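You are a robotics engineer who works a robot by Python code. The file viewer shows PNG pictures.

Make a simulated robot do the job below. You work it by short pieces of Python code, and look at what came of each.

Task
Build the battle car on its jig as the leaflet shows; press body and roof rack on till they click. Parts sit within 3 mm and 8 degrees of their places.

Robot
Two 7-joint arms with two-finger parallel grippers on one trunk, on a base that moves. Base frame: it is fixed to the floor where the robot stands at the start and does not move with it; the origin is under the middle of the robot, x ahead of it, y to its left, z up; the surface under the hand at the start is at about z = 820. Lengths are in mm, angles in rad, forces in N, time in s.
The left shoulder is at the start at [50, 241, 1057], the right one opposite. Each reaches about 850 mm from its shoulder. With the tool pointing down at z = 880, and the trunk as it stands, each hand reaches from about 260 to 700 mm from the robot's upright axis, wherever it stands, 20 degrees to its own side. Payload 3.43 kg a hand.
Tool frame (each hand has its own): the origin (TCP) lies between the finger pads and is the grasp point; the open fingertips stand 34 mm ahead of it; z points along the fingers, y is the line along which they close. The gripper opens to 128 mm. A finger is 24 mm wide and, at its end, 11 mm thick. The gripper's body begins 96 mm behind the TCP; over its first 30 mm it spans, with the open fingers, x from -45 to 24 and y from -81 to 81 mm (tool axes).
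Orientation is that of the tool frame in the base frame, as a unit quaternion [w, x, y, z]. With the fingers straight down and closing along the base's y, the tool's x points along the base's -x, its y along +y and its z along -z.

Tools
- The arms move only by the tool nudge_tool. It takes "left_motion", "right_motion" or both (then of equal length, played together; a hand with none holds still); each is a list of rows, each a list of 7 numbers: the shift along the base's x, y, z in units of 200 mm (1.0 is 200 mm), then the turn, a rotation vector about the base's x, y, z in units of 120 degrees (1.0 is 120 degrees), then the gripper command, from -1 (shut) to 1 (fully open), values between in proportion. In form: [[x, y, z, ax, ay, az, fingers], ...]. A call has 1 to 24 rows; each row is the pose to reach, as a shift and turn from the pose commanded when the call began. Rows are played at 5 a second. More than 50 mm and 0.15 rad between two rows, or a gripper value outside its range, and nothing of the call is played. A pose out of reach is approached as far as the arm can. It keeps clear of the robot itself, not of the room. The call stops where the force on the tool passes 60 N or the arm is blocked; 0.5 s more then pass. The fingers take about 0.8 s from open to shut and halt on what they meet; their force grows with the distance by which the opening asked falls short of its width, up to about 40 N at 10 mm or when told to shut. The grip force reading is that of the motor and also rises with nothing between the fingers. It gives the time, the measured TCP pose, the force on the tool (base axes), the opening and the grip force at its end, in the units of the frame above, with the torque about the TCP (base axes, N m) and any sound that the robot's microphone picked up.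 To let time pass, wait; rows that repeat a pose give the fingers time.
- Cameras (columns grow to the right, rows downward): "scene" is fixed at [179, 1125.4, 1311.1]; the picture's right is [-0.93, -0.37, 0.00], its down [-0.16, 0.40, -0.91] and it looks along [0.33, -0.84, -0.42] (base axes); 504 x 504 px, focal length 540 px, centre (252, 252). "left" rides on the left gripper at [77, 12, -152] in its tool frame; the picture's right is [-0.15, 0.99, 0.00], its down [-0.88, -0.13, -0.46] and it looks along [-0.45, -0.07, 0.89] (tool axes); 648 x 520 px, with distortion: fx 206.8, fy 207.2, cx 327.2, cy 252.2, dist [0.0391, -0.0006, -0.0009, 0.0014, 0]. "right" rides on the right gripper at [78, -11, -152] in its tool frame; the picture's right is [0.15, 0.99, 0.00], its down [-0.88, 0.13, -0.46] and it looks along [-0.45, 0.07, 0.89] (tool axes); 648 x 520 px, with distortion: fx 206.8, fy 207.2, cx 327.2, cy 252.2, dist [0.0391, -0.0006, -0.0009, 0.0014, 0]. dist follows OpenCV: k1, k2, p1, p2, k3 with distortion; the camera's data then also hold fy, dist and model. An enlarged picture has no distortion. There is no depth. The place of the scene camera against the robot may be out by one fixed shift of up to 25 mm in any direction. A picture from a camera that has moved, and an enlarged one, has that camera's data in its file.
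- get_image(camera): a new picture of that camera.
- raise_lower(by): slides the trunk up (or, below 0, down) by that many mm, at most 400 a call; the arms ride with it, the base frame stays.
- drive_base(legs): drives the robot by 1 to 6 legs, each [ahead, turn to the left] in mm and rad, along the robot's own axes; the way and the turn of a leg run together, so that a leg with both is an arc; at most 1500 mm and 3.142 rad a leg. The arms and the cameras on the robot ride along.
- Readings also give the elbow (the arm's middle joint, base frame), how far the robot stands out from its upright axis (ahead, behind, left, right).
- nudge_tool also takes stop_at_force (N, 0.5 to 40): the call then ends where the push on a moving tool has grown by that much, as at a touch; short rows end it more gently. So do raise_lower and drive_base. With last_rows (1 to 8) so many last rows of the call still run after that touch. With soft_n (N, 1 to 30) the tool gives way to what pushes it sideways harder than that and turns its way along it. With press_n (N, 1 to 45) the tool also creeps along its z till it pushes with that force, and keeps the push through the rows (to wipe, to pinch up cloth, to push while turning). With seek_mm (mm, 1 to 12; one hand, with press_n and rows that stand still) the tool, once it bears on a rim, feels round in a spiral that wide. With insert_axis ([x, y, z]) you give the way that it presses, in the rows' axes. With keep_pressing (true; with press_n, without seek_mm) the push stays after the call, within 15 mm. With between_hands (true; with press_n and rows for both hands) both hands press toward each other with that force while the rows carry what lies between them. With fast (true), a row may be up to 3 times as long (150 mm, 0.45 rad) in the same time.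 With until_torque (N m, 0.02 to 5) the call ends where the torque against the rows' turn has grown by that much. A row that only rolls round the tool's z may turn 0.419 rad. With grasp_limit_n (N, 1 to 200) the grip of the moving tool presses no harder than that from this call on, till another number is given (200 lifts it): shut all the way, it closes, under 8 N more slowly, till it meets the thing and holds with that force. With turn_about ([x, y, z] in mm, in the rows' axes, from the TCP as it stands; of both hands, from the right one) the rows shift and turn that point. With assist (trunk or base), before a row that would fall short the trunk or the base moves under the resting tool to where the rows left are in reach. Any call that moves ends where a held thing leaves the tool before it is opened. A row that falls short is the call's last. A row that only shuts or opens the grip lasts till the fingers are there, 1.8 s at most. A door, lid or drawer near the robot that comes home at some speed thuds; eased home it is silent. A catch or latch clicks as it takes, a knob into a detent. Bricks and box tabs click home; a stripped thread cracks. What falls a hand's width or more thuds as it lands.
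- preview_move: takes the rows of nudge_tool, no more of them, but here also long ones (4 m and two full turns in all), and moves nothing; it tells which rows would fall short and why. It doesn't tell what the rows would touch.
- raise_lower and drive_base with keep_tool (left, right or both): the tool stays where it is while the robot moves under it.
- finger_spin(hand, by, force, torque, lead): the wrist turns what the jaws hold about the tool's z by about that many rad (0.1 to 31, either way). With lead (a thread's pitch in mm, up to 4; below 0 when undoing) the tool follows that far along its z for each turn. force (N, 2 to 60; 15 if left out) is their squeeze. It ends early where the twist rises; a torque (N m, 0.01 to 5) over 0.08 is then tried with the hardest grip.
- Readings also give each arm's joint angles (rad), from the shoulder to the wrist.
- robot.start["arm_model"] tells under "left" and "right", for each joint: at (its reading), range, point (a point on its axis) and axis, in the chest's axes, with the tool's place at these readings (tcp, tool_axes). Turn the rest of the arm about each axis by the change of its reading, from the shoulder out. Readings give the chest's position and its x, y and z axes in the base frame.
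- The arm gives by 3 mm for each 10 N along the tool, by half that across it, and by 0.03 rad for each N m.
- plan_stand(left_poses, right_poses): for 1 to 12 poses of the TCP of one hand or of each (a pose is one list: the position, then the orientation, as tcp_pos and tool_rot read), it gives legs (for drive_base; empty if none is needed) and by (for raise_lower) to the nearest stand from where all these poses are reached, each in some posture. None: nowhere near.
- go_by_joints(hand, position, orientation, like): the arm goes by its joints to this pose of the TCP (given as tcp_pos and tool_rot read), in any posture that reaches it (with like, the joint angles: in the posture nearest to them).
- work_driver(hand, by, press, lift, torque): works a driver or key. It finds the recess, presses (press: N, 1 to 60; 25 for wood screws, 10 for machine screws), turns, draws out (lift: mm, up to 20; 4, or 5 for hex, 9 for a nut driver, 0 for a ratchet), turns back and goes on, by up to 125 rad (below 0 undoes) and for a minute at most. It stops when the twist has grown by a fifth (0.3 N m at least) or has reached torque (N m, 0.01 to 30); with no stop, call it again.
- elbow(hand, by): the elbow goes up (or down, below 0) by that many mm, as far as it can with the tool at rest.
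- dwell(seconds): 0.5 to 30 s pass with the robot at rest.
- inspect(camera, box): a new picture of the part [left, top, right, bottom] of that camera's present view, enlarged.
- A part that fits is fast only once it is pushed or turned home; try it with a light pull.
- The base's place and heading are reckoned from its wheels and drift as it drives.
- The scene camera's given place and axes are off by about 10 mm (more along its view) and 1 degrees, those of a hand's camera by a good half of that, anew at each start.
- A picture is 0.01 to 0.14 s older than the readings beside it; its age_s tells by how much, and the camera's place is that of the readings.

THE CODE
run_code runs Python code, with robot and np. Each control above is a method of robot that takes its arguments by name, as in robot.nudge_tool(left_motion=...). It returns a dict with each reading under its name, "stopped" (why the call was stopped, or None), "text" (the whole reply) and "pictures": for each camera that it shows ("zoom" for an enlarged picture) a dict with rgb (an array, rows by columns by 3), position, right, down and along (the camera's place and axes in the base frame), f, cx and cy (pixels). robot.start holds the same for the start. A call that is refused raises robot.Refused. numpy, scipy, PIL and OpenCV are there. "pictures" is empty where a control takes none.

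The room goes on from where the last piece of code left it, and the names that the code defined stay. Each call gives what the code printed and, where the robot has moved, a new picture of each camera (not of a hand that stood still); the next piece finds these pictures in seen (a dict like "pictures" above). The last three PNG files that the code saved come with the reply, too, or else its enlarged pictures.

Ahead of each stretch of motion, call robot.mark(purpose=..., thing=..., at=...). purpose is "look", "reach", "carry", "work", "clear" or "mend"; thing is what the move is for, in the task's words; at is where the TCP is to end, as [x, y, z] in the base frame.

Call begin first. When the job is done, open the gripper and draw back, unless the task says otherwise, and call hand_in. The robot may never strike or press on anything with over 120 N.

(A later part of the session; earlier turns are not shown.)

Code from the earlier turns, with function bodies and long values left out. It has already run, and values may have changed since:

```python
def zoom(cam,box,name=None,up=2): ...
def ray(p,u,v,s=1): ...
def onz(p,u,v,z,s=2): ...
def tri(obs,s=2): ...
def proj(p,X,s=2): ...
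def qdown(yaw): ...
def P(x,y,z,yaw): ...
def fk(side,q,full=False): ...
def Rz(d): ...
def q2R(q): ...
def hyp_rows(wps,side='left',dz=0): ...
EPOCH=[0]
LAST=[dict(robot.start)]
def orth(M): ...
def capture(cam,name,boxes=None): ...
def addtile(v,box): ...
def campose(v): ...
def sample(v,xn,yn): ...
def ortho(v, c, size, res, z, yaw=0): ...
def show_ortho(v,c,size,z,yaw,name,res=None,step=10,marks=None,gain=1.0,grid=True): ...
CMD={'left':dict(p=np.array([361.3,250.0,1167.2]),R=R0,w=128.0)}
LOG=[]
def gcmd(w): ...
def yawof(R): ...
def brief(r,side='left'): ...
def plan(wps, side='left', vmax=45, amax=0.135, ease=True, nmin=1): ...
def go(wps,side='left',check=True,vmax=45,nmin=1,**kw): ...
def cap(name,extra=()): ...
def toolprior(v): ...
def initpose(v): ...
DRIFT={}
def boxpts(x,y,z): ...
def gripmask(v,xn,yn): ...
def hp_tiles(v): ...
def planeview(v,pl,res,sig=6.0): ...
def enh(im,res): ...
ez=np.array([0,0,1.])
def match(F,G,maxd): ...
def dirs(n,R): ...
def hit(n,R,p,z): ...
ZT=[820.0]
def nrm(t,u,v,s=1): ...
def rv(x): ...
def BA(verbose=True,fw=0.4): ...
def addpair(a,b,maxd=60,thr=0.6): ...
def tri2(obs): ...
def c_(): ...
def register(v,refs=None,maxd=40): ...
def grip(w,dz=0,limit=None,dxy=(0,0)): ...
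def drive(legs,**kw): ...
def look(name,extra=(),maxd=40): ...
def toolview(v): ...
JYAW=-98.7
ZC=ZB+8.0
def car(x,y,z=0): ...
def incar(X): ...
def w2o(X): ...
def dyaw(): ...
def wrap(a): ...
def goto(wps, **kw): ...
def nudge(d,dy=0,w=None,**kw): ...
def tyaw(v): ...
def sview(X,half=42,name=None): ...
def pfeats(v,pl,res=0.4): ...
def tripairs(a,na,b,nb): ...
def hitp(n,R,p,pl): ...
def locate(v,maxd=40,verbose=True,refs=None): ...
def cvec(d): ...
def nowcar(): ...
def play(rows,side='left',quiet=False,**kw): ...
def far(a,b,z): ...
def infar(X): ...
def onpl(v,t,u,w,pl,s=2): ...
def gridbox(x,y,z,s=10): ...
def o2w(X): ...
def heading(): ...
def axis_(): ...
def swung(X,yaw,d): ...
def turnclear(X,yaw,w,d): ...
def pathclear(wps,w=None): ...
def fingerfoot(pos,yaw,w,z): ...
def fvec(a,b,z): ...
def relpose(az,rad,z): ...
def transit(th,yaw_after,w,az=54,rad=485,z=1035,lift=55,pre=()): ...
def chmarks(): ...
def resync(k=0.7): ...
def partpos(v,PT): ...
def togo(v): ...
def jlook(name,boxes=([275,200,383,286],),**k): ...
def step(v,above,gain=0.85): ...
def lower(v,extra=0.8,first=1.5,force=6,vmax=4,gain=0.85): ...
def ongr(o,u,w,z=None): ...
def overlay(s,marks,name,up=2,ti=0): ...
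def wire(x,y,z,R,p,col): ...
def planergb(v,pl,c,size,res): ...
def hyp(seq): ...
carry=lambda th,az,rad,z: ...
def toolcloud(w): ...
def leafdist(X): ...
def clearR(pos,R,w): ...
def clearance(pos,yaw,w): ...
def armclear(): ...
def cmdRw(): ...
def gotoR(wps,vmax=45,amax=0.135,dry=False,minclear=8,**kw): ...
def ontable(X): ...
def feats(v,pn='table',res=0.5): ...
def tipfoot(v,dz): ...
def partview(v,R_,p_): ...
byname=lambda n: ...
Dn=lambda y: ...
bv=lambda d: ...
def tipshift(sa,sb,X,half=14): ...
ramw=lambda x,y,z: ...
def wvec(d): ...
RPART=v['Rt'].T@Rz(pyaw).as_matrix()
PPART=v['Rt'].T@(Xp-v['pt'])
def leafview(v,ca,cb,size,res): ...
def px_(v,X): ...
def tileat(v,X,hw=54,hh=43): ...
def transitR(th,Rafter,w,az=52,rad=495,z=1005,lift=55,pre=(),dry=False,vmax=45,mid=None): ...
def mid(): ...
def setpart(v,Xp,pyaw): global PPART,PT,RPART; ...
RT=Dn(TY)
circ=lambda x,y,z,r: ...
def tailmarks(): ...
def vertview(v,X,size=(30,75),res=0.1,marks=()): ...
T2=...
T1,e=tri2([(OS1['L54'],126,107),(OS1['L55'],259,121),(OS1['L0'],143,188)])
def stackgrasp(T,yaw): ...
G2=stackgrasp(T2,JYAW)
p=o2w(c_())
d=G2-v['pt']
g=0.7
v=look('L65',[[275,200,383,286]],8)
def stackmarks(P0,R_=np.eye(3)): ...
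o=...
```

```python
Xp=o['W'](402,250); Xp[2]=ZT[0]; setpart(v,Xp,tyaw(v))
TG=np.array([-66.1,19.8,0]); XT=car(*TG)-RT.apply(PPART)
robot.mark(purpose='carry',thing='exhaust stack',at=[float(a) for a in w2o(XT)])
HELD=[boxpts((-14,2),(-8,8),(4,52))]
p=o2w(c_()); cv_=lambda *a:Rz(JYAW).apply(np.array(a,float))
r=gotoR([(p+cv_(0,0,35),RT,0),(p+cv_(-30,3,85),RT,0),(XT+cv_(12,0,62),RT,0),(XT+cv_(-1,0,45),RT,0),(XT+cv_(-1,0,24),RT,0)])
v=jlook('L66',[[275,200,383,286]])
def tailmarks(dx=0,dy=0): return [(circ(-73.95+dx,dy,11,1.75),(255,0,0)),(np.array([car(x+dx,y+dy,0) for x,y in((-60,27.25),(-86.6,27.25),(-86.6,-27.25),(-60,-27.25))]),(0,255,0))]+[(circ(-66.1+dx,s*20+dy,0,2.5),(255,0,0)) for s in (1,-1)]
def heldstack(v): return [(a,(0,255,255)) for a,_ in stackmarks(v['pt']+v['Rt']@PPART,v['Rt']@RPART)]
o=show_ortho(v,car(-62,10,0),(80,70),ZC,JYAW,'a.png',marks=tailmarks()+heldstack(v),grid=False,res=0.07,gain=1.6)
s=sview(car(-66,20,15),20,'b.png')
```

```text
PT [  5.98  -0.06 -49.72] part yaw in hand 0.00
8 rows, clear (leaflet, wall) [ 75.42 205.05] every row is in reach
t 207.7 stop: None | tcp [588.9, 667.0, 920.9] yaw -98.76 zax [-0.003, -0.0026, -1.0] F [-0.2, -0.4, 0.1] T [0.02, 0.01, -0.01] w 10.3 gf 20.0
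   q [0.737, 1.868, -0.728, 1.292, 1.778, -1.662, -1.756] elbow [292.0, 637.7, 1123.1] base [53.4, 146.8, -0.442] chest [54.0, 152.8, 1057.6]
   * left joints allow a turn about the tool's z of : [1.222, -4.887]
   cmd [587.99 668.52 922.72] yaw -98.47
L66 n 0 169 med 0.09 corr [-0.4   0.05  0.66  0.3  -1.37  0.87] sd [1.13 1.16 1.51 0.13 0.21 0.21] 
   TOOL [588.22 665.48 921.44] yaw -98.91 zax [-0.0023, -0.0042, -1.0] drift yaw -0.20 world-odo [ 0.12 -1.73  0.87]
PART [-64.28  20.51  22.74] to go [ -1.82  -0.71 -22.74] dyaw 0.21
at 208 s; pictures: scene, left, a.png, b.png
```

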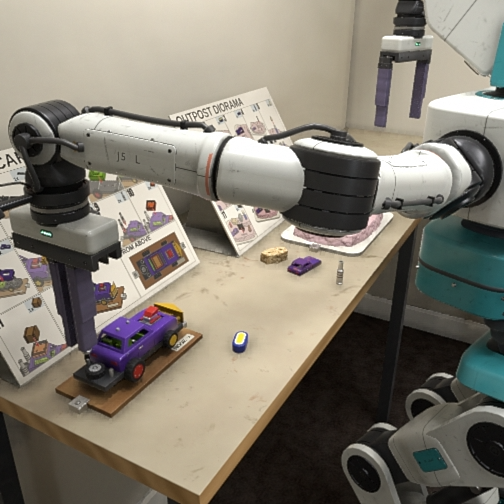

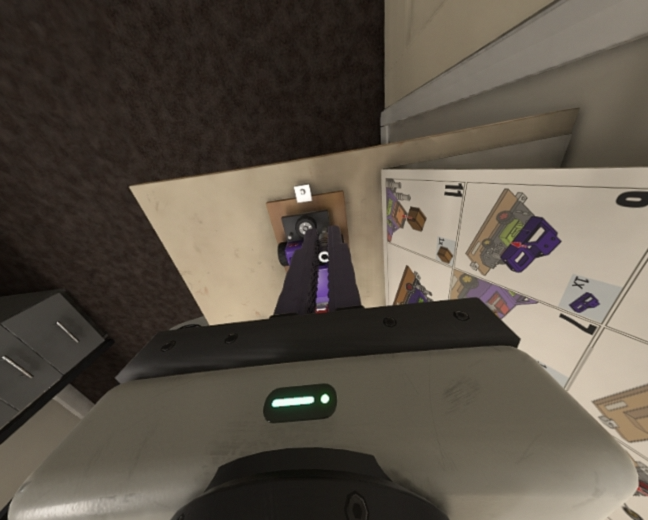

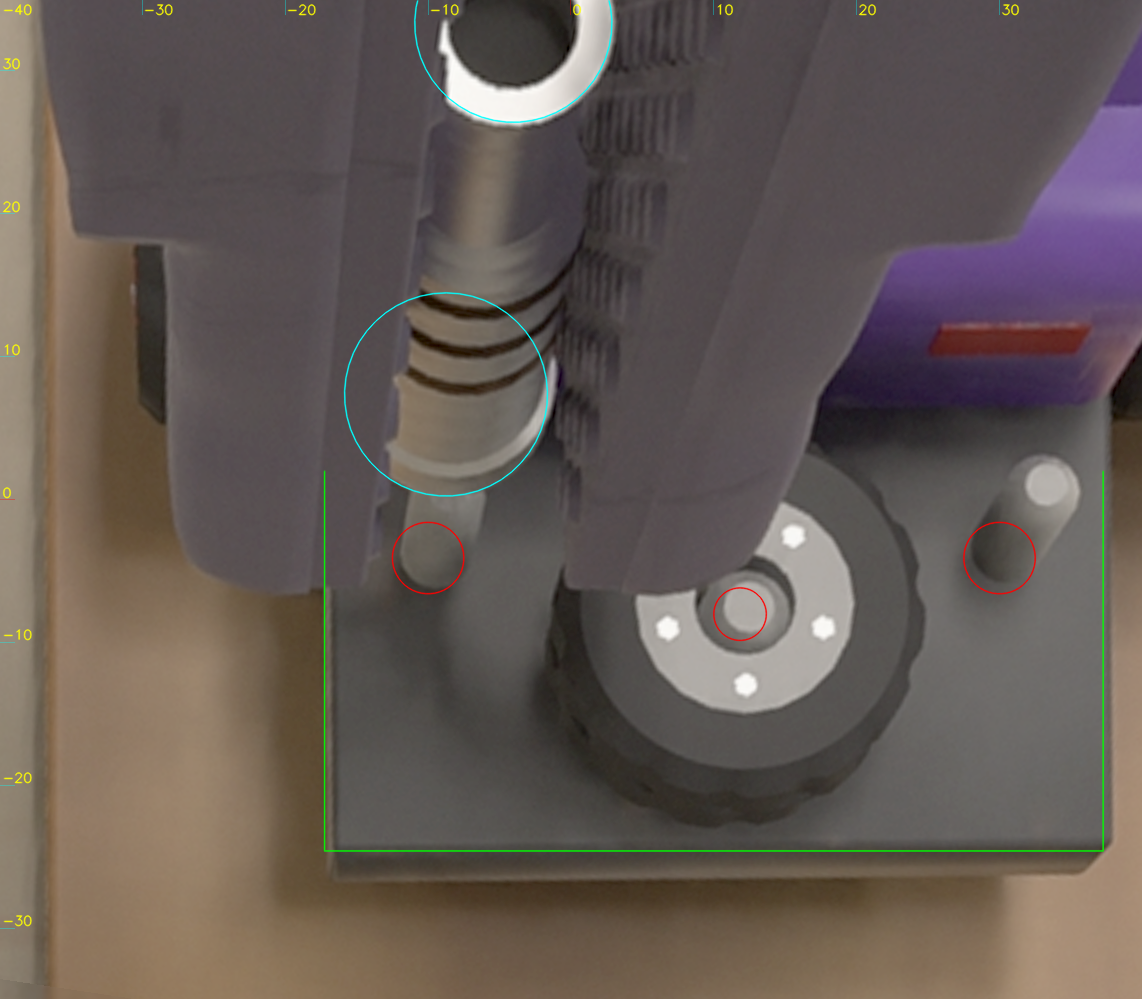

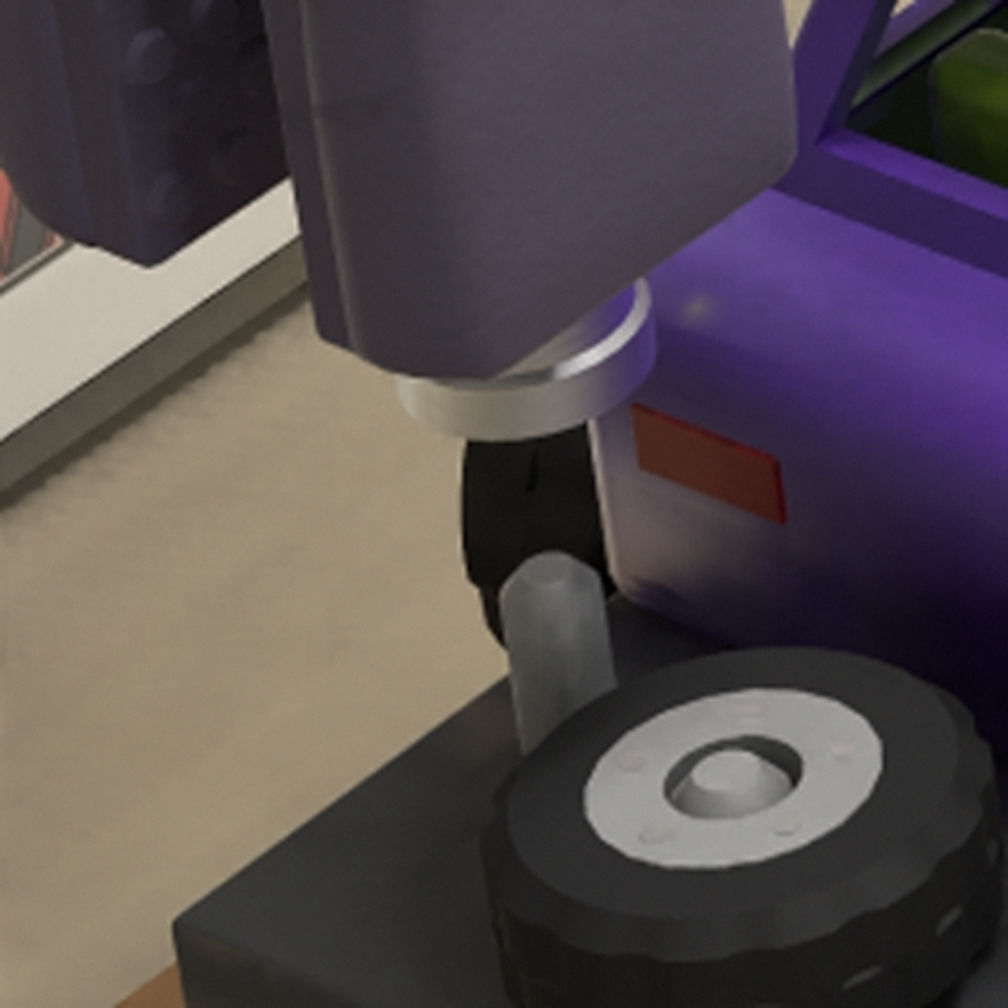

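```python
SS=np.array([0.2,0.5,-0.6])
def cmdfor(v,above,lag=1.1):
    d=togo(v); return np.array(LAST[0]['left_tcp_pos'])+cvec([d[0]*lag,d[1]*lag,d[2]+above])-SS
TG=np.array([-65.65,19.65,0])
r=go([(cmdfor(v,13.3),0,0)],vmax=5,check=False)
v=jlook('L67',[[275,200,383,286]])
o=show_ortho(v,car(-66,10,0),(80,50),ZC,JYAW,'a.png',marks=tailmarks(0.45,-0.45)+heldstack(v),grid=False,res=0.07,gain=1.6)
s=sview(car(-66,20,15),20,'b.png')
```

```text
PART [-64.28  20.51  22.74] to go [ -1.37  -0.86 -22.74] dyaw 0.21
t 208.7 stop: None | tcp [588.8, 669.0, 913.2] yaw -98.76 zax [-0.003, -0.0026, -1.0] F [0.0, 0.0, 0.7] T [-0.01, -0.04, 0.02] w 10.3 gf 20.6
   q [0.74, 1.871, -0.761, 1.299, 1.784, -1.632, -1.758] elbow [291.5, 637.4, 1124.3] base [53.4, 146.8, -0.442] chest [54.0, 152.8, 1057.6]
   * left joints allow a turn about the tool's z of : [1.222, -4.887]
   cmd [587.99 668.13 912.06] yaw -98.47
L67 n 0 159 med 0.07 corr [ 0.24  0.13  0.54 -0.32  0.25  0.02] sd [1.14 1.16 1.61 0.13 0.21 0.2 ] 
   TOOL [588.1  667.28 912.95] yaw -98.90 zax [-0.0016, -0.0015, -1.0] drift yaw -0.16 world-odo [-0.19 -1.48  0.02]
PART [-66.18  20.13  14.24] to go [  0.53  -0.48 -14.24] dyaw 0.20
at 209 s; pictures: scene, left, a.png, b.png
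```

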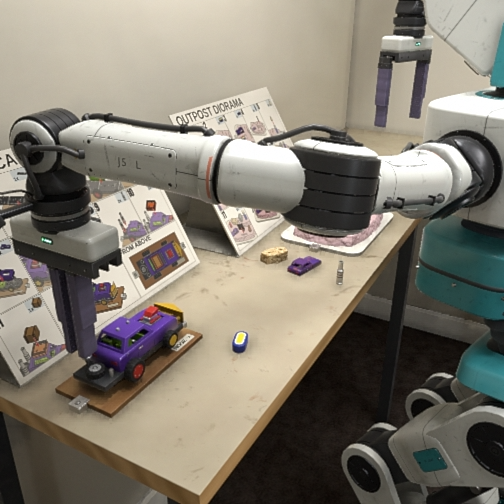

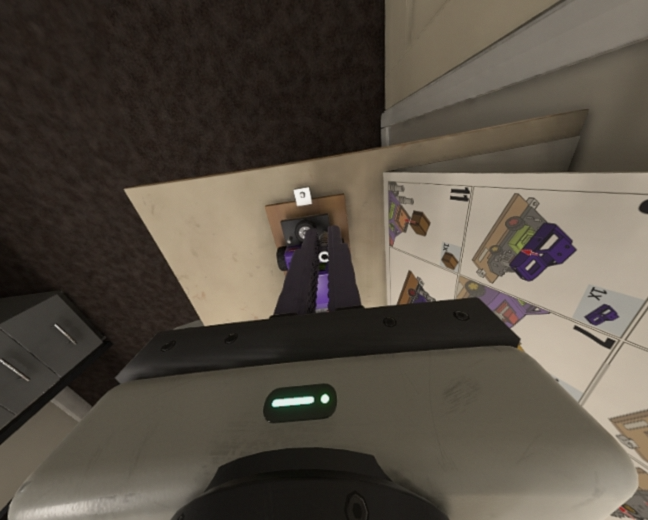

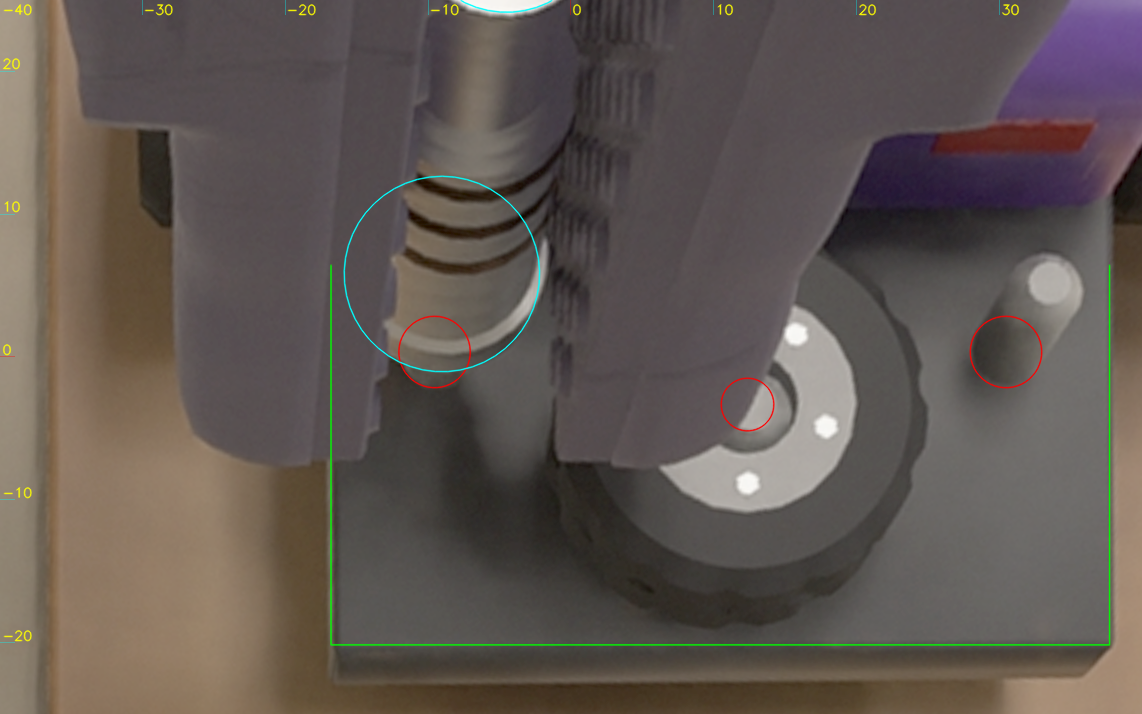

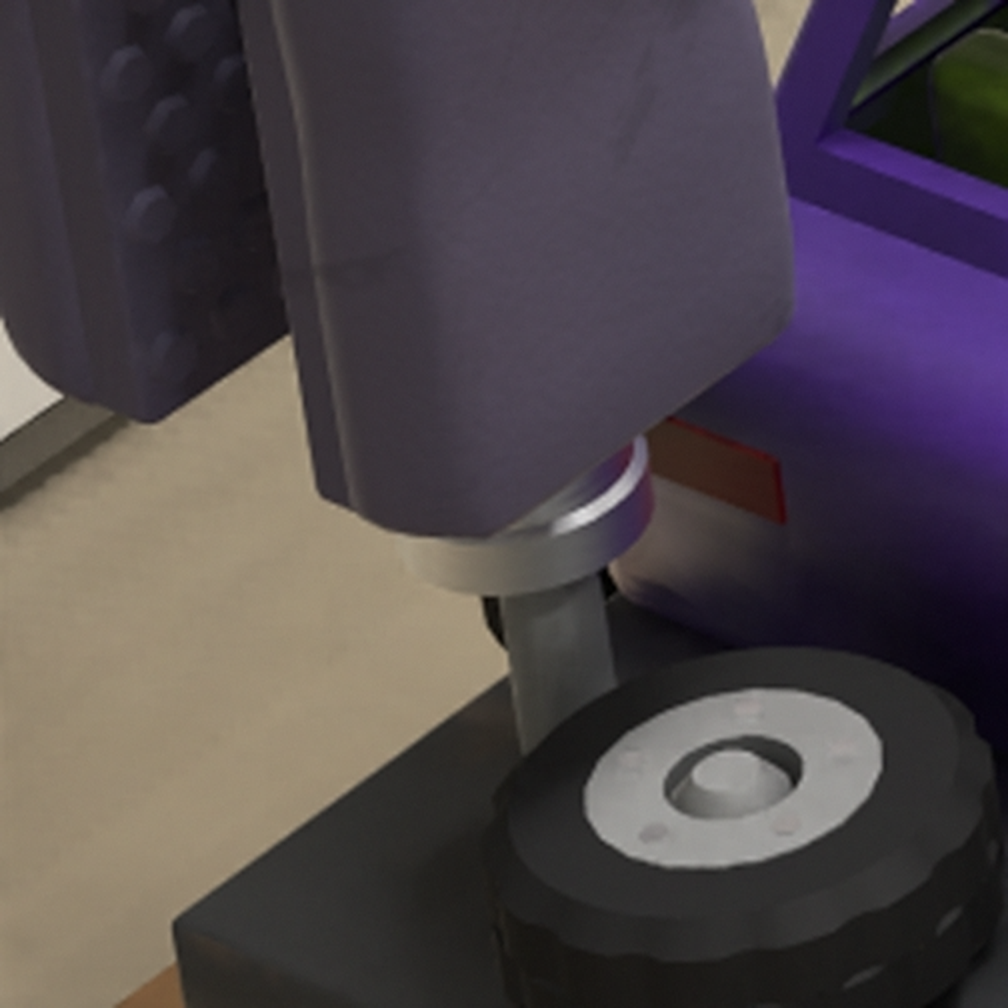

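```python
TG=np.array([-65.65,19.5,0])
r=lower(v,extra=0.6,first=1.5,force=4,gain=0.85)
v=jlook('L68',[[275,200,383,286]])
o=show_ortho(v,car(-60,10,0),(80,64),ZC,JYAW,'a.png',marks=tailmarks(0.45,-0.45)+heldstack(v),grid=False,res=0.08,gain=1.6)
s=sview(car(-66,20,15),20,'b.png')
```

```text
PART [-66.18  20.13  14.24] to go [  0.53  -0.63 -14.24] dyaw 0.20
t 209.9 stop: None | tcp [587.8, 668.4, 898.0] yaw -98.76 zax [-0.0013, 0.0015, -1.0] F [0.5, 0.6, 2.6] T [-0.04, -0.08, 0.04] w 10.3 gf 20.3
   q [0.75, 1.876, -0.819, 1.321, 1.798, -1.583, -1.752] elbow [289.6, 640.2, 1127.5] base [53.4, 146.9, -0.442] chest [54.0, 152.8, 1057.6]
   * left joints allow a turn about the tool's z of : [1.222, -4.887]
   cmd [587.39 667.76 897.22] yaw -98.47
L68 n 0 147 med 0.09 corr [ 0.31 -0.38 -0.71  0.36 -0.59  0.72] sd [1.17 1.18 1.78 0.12 0.22 0.22] 
   TOOL [587.48 666.41 899.19] yaw -98.93 zax [-0.0002, 0.0001, -1.0] drift yaw -0.21 world-odo [ 0.17 -2.07  0.72]
PART [-65.31  19.71   0.46] to go [-0.34 -0.21 -0.46] dyaw 0.23
at 210 s; pictures: scene, left, a.png, b.png
```

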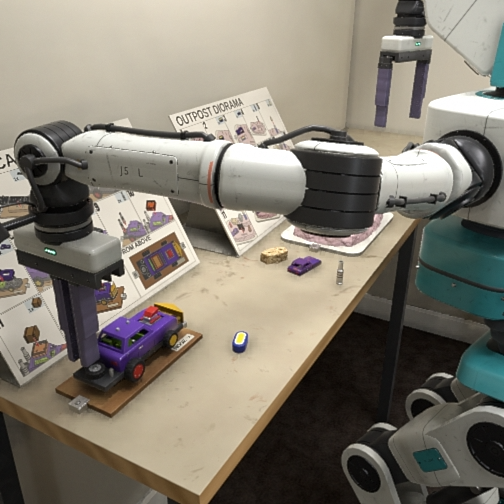

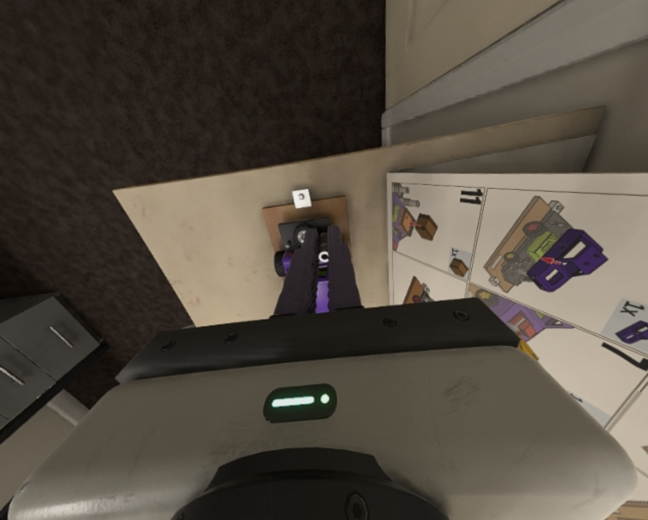

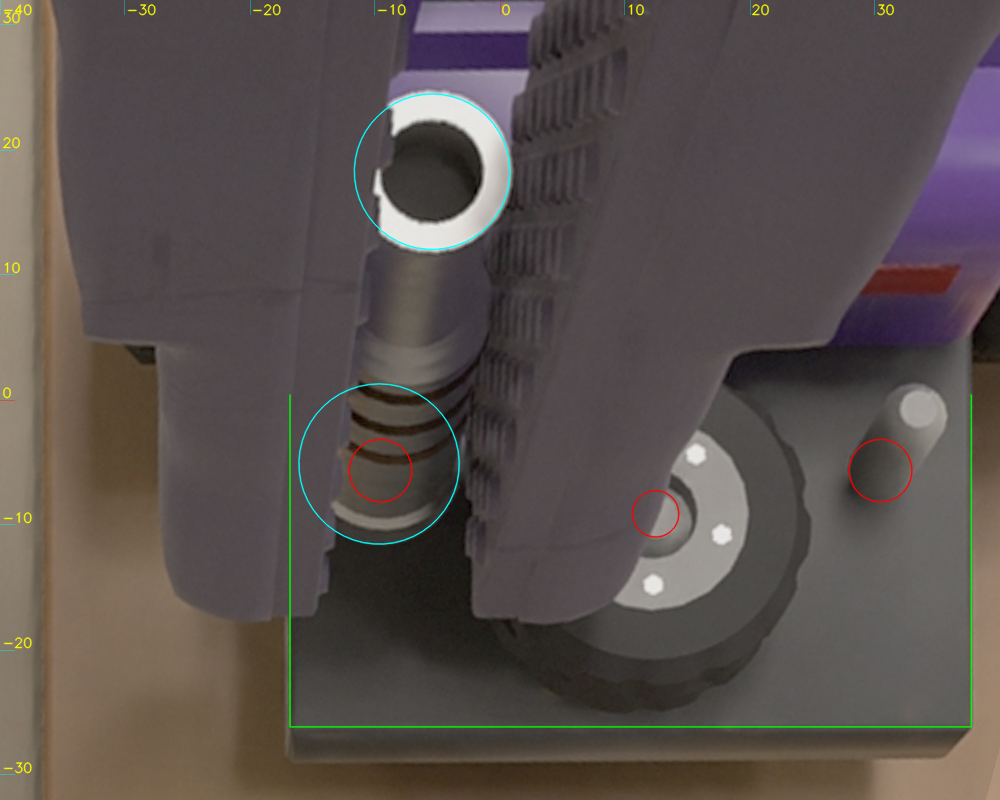

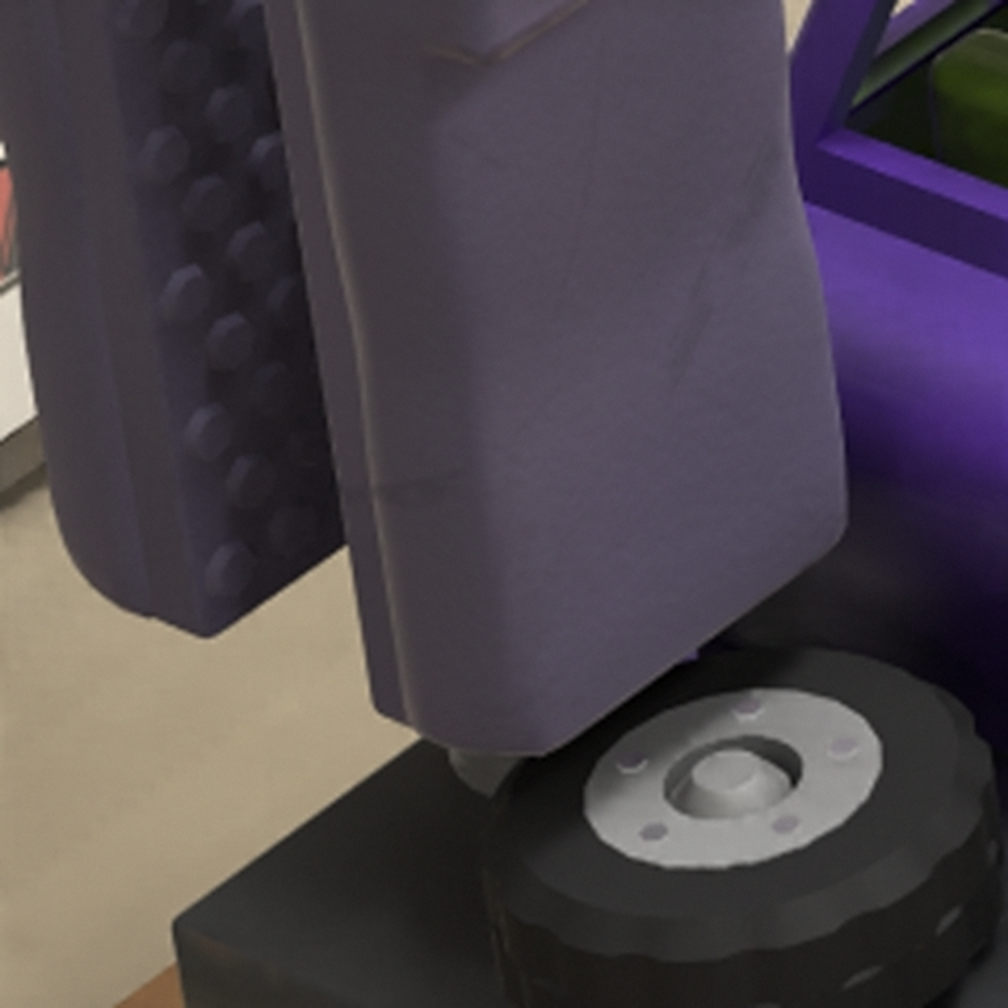

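```python
XT1=car(-65.65,-20.45,0)-RT.apply(PPART)
for hh in (-15,-10,-5,0):
  for yw in (JYAW,-75,-120):
    G1=stackgrasp(T1,yw)
    print(hh,yw,hyp([(hh,car(60,-60,110),RT),(hh,G1+[20,50,70],Dn(yw)),(hh,G1+40*ez,Dn(yw)),(hh,G1,Dn(yw)),(hh,G1+[-12,6,0],Dn(yw)),(hh,G1+70*ez,Dn(yw)),(hh,XT1+60*ez,RT),(hh,XT1,RT)])[:150])
print(armclear())
print(robot.plan_stand(left_poses=[[float(a) for a in list(w2o(X))+list(np.roll(RT.as_quat(),1))] for X in (stackgrasp(T1,JYAW),stackgrasp(T1,JYAW)+60*ez,XT1,XT1+60*ez)])['text'])
```

```text
-15 -98.7 left hand would fall short: row 3, 4, 5, 6 (row 3: joint 4 at its end (1 is at the shoulder); short by 11.0 mm and 0.0 rad; another posture of the arm
-15 -75 left hand would fall short: row 3, 4, 5, 6 (row 3: joint 4 at its end (1 is at the shoulder); short by 31.0 mm and 0.0 rad; another posture of the arm
-15 -120 left hand would fall short: row 4, 5, 6 (row 4: joint 4 at its end (1 is at the shoulder); short by 39.0 mm and 0.0 rad; another posture of the arm re
-10 -98.7 left hand would fall short: row 5 (row 5: joint 4 at its end (1 is at the shoulder); short by 9.0 mm and 0.0 rad; another posture of the arm reaches t
-10 -75 left hand would fall short: row 5 (row 5: joint 4 at its end (1 is at the shoulder); short by 12.0 mm and 0.0 rad; another posture of the arm reaches 
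-10 -120 left hand would fall short: row 5 (row 5: joint 4 at its end (1 is at the shoulder); short by 8.0 mm and 0.0 rad; another posture of the arm reaches t
-5 -98.7 every row is in reach
-5 -75 every row is in reach
-5 -120 every row is in reach
0 -98.7 every row is in reach
0 -75 every row is in reach
0 -120 every row is in reach
('elbow', array([-875.81, -250.42, 1127.5 ]), 'axis dist forearm 217 elbow 466')
legs: [[0.0, -0.785], [-106.1, 0.0], [0.0, 0.785]]
by: 0.0
at 210 s; pictures: scene
```

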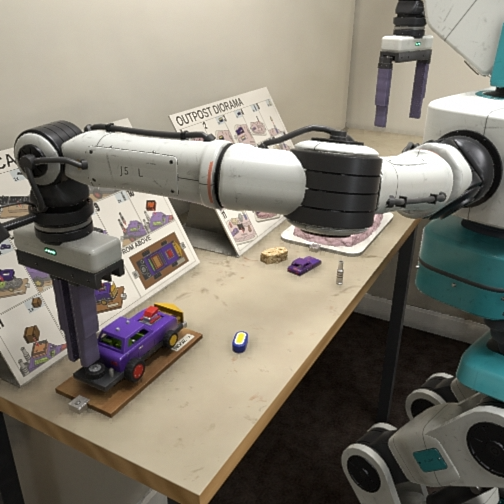

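```python
def drivekeep(deg):
    r=robot.drive_base(legs=[[0.0,float(np.radians(deg))]],keep_tool='left'); LAST[0]=r
    DRIFT[EPOCH[0]+1]=DRIFT[EPOCH[0]]; EPOCH[0]+=1
    LOG.append((deg,'keep',{k:v for k,v in r.items() if k!='pictures'})); brief(r); print('   cmd',c_(),yawof(CMD['left']['R']),'heading',heading()); return r
G1=stackgrasp(T1,JYAW)
p=o2w(c_()); wps=[(p+cv_(-1,0,22),RT,24),(p+cv_(0,0,52),RT,24),(np.array([450,400,965.]),RT,25)]
_=gotoR(wps,dry=True)
robot.mark(purpose='clear',thing='exhaust stack',at=[float(a) for a in c_()+[0,0,52]])
r=grip(22); HELD=[]
v=look('L69',[[275,200,383,286]],8)
o=show_ortho(v,car(-60,10,0),(80,64),ZC,JYAW,'a.png',marks=tailmarks(0.45,-0.45)+stackmarks(car(-65.65,19.55,0)),grid=False,res=0.1,gain=1.6)
```

```text
9 rows, clear (leaflet, wall) [ 72.26 204.92] every row is in reach
t 210.8 stop: None | tcp [588.1, 667.2, 897.6] yaw -98.76 zax [-0.0013, 0.0015, -1.0] F [0.0, -0.5, -0.1] T [0.02, 0.02, 0.02] w 22.2 gf 0.1
   q [0.752, 1.878, -0.824, 1.323, 1.799, -1.578, -1.751] elbow [289.6, 640.2, 1127.5] base [53.4, 146.8, -0.442] chest [54.0, 152.8, 1057.5]
   * left_mean force : [0.15, 0.29, 1.5]
   * right_mean force : [-0.3, 0.06, -0.13]
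   * left joints allow a turn about the tool's z of : [1.222, -4.887]
   cmd [587.39 667.76 897.22] yaw -98.47
L69 n 0 137 med 0.09 corr [ 0.1  -0.18 -0.79 -0.26  0.65  0.43] sd [1.19 1.19 1.85 0.12 0.22 0.22] 
   TOOL [587.34 666.1  897.73] yaw -98.93 zax [0.0007, -0.0002, -1.0] drift yaw -0.25 world-odo [-0.09 -1.42  0.43]
at 211 s; pictures: scene, left, a.png
```

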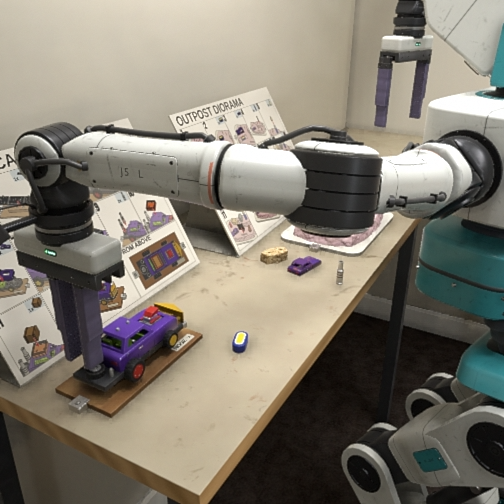

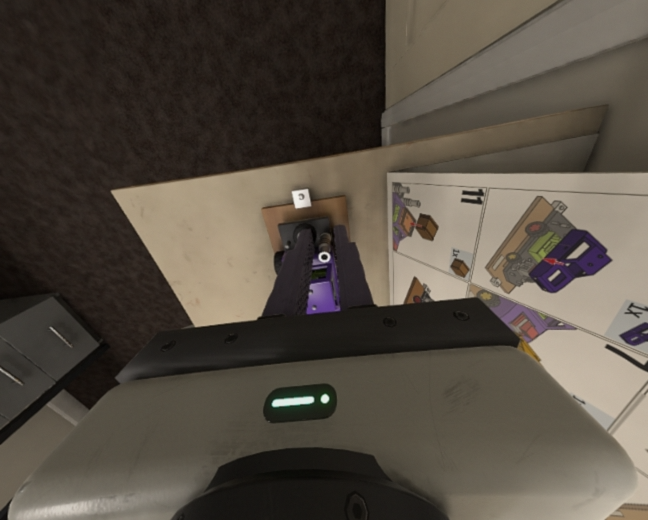

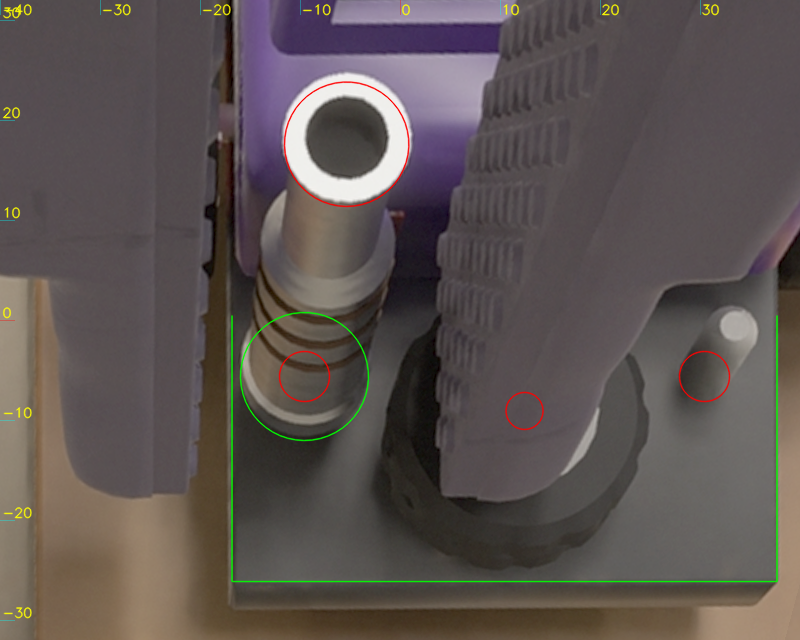

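```python
robot.mark(purpose='reach',thing='second exhaust stack',at=[float(a) for a in w2o(G1)])
r=gotoR(wps)
r=drivekeep(23)
v=look('L70',[],40); tileat(v,T1); print(armclear())
s=sview(car(-66,10,20),26,'b.png')
```

```text
9 rows, clear (leaflet, wall) [ 72.24 204.92] every row is in reach
t 213.2 stop: None | tcp [448.9, 402.2, 963.1] yaw -98.76 zax [-0.0013, 0.0015, -1.0] F [0.1, 0.2, -0.4] T [0.05, 0.02, 0.0] w 25.1 gf 0.1
   q [0.714, 1.983, -0.333, 2.29, 2.079, -1.669, -0.754] elbow [265.9, 636.8, 1160.5] base [53.4, 146.9, -0.442] chest [54.1, 152.9, 1057.7]
   * left joints allow a turn about the tool's z of : [2.269, -4.014]
   cmd [451.25 400.82 965.  ] yaw -98.45
t 217.5 stop: None | tcp [446.9, 404.9, 963.0] yaw -97.54 zax [-0.0002, -0.0028, -1.0] F [0.3, -0.3, -0.3] T [0.02, 0.02, -0.01] w 25.1 gf 0.0
   q [-0.412, 2.382, 0.585, 1.99, 2.26, -1.311, -0.951] elbow [222.6, 598.0, 1263.5] base [52.0, 152.5, -0.021] chest [54.7, 152.3, 1057.4]
   cmd [451.25 400.82 965.  ] -98.4499095572555 heading -1.5049183558613386
L70 n 543 572 med 0.11 corr [ 0.98 -0.54  3.91 -0.94  2.34 -0.11] sd [0.66 0.91 0.56 0.16 0.15 0.16] 
   TOOL [443.85 407.69 963.53] yaw -97.58 zax [-0.0002, -0.0012, -1.0] drift yaw -0.03 world-odo [-2.17  1.55 -0.11]
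('elbow', array([-825.92, -312.54, 1263.5 ]), 'axis dist forearm 333 elbow 589')
at 217 s; pictures: scene, right, left, b.png
```

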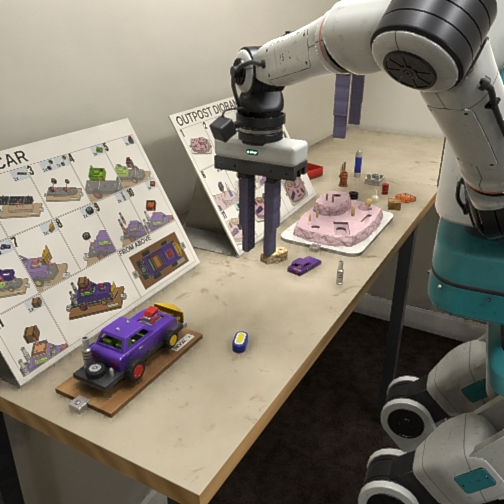

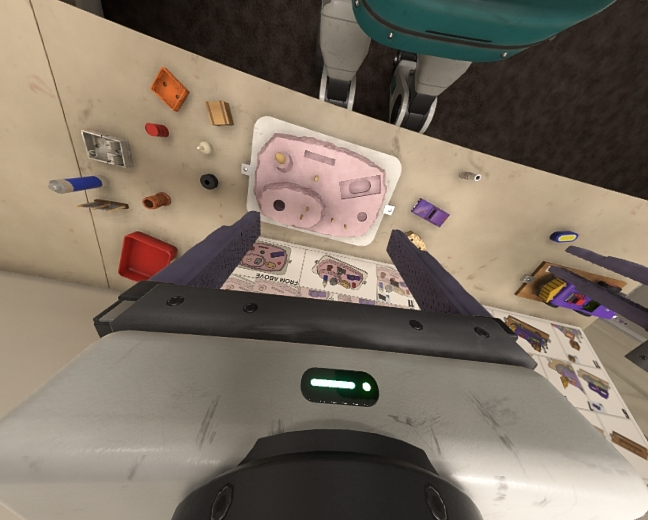

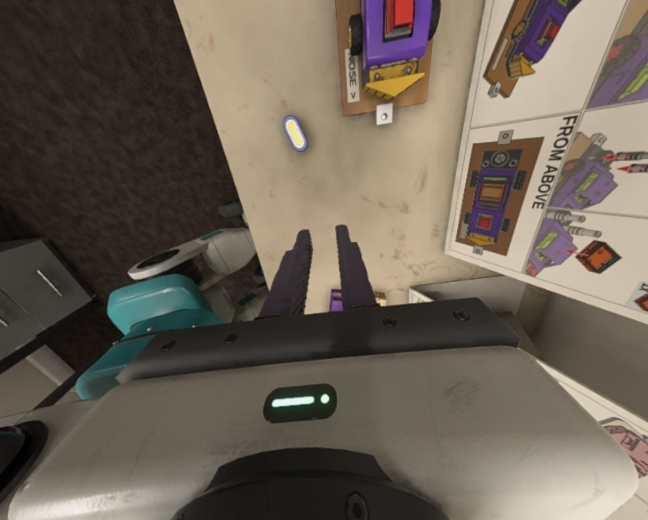

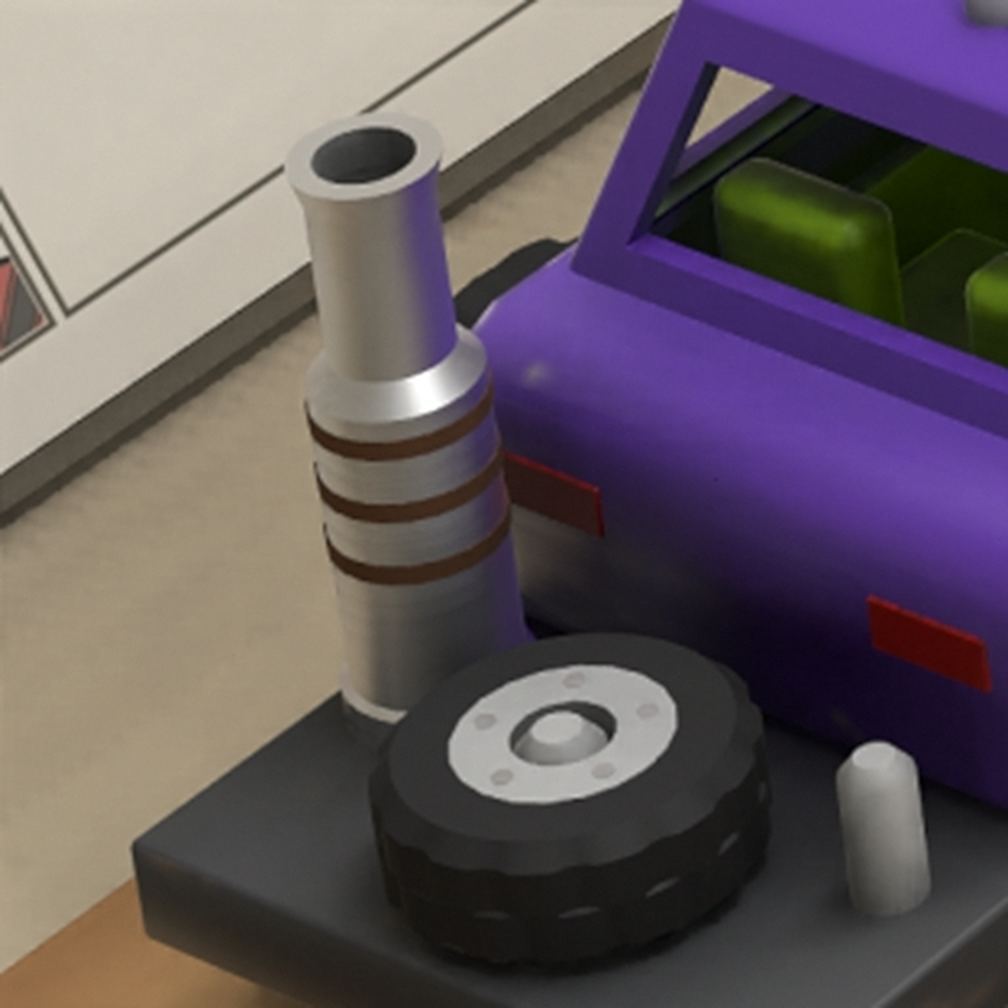

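```python
resync(0.9); CMD['left']['p'][2]=964.0; CMD['left']['R']=Dn(-97.4)
r=gotoR([(G1+[12,16,72],RT,25),(G1+[0,0,42],RT,25)],vmax=40)
v=look('L71',[[275,200,383,286]],10)
o=show_ortho(v,T1,(70,60),T1[2],JYAW,'a.png',marks=stackmarks(np.r_[T1[:2],ZT[0]])+fingerfoot(v['pt'],tyaw(v),v['w'],T1[2]),grid=False,res=0.1,gain=1.2)
print(Rz(-JYAW).apply(G1-v['pt']))
```

```text
6 rows, clear (leaflet, wall) [182.25 313.31] every row is in reach
t 219.1 stop: None | tcp [343.9, 267.1, 910.4] yaw -99.08 zax [0.0043, 0.0011, -1.0] F [-0.5, 0.4, 0.2] T [-0.02, 0.0, 0.02] w 25.1 gf 0.1
   q [-0.784, 2.538, 1.143, 2.321, 2.1, -1.222, -0.225] elbow [306.0, 550.0, 1237.6] base [52.0, 152.5, -0.019] chest [54.7, 152.3, 1057.3]
   * left joints allow a turn about the tool's z of : [2.793, -3.142]
   cmd [343.5  266.5  910.92] yaw -98.67
L71 n 710 0 med 0.14 corr [ 0.93  0.01 -0.59  0.22  0.62 -0.62] sd [0.78 0.82 0.46 0.1  0.15 0.17] 
   TOOL [341.33 269.4  910.56] yaw -99.04 zax [0.0034, 0.0029, -1.0] drift yaw -0.06 world-odo [-2.02  2.21 -0.62]
[  1.31   0.13 -41.64]
at 219 s; pictures: scene, left, a.png
```

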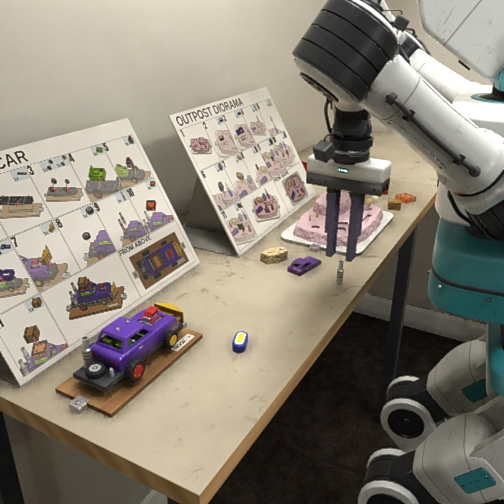

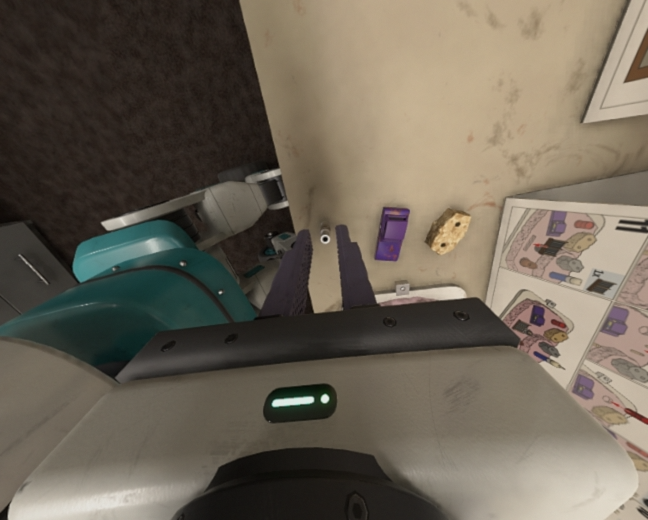

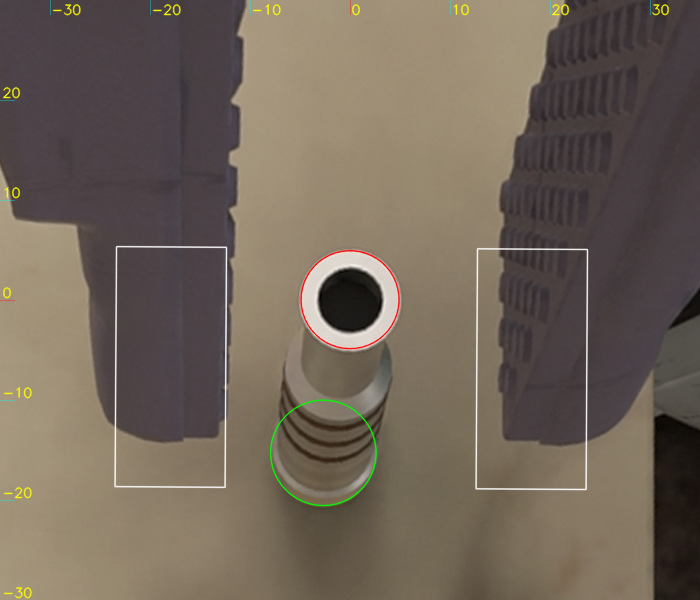

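```python
d=G1-v['pt']; g=0.5
r=go([(c_()+wvec([d[0]*g,d[1]*g,-8]),0,25),(c_()+wvec([d[0]*g,d[1]*g,d[2]-0.5]),0,25)],vmax=12,stop_at_force=6)
v=look('L72',[[275,200,383,286]],8)
o=show_ortho(v,T1,(70,60),T1[2],JYAW,'a.png',marks=stackmarks(np.r_[T1[:2],ZT[0]])+fingerfoot(v['pt'],tyaw(v),v['w'],T1[2]),grid=False,res=0.1,gain=1.2)
print(Rz(-JYAW).apply(G1-v['pt']))
```

```text
t 221.2 stop: None | tcp [339.4, 266.7, 868.1] yaw -99.01 zax [0.0028, -0.0002, -1.0] F [0.3, 0.3, 0.0] T [-0.03, 0.02, 0.02] w 25.1 gf 0.1
   q [-0.871, 2.564, 1.082, 2.368, 1.955, -1.138, -0.147] elbow [326.1, 541.3, 1220.8] base [52.0, 152.5, -0.019] chest [55.3, 151.0, 1057.0]
   * left joints allow a turn about the tool's z of : [2.793, -3.142]
   cmd [343.46 265.84 868.77] yaw -98.67
L72 n 548 0 med 0.13 corr [ 0.02 -0.25  2.14  1.13  0.5   0.28] sd [1.09 0.94 0.93 0.15 0.22 0.27] 
   TOOL [338.88 269.43 868.99] yaw -98.95 zax [0.0028, 0.0002, -1.0] drift yaw 0.06 world-odo [-0.89  2.72  0.28]
[ 0.96  2.56 -0.07]
at 221 s; pictures: scene, left, a.png
```

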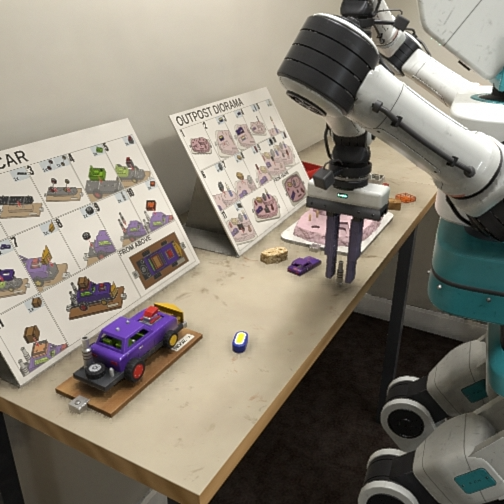

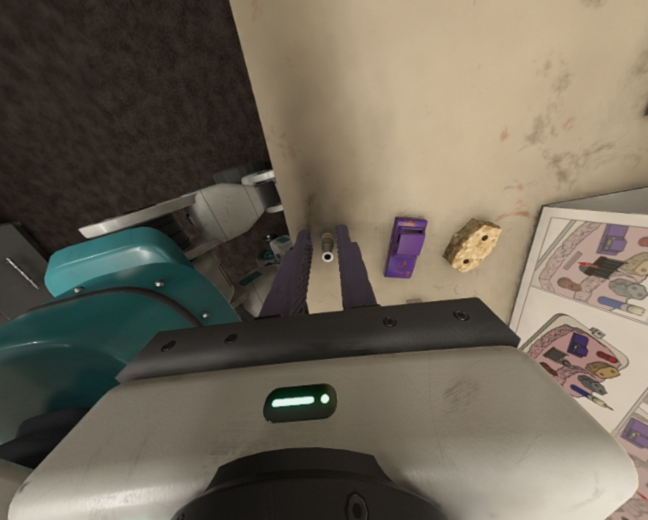

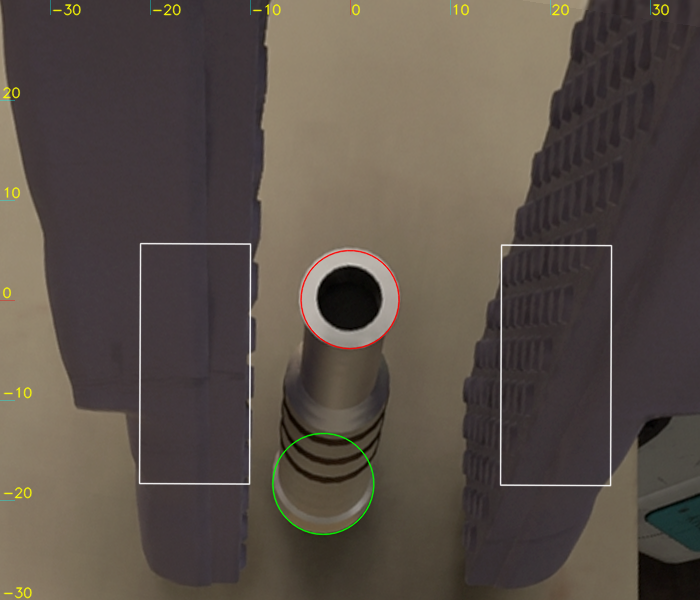

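```python
d=G1-v['pt']; g=0.7
r=go([(c_()+wvec([d[0]*g,d[1]*g,0]),0,21)],vmax=6,check=False)
v=look('L73',[[275,200,383,286]],8)
o=show_ortho(v,T1,(70,60),T1[2],JYAW,'a.png',marks=stackmarks(np.r_[T1[:2],ZT[0]])+fingerfoot(v['pt'],tyaw(v),v['w'],T1[2]),grid=False,res=0.1,gain=1.2)
print(Rz(-JYAW).apply(G1-v['pt']))
```

```text
t 222.1 stop: None | tcp [343.7, 265.6, 868.9] yaw -99.01 zax [0.0028, -0.0002, -1.0] F [-0.6, -0.2, -0.2] T [0.01, 0.01, 0.01] w 22.2 gf 0.1
   q [-0.873, 2.567, 1.082, 2.358, 1.96, -1.14, -0.155] elbow [326.2, 544.5, 1225.7] base [52.0, 152.5, -0.019] chest [55.4, 151.0, 1057.0]
   * left joints allow a turn about the tool's z of : [2.793, -3.142]
   cmd [345.13 264.91 868.77] yaw -98.67
L73 n 554 0 med 0.12 corr [-0.1  -0.4  -1.   -0.41 -1.29  0.2 ] sd [1.01 0.92 0.66 0.12 0.16 0.23] 
   TOOL [341.7  267.72 869.53] yaw -98.99 zax [0.002, -0.0001, -1.0] drift yaw 0.01 world-odo [-1.3   1.43  0.2 ]
[-0.3  -0.49 -0.61]
at 222 s; pictures: scene, left, a.png
```

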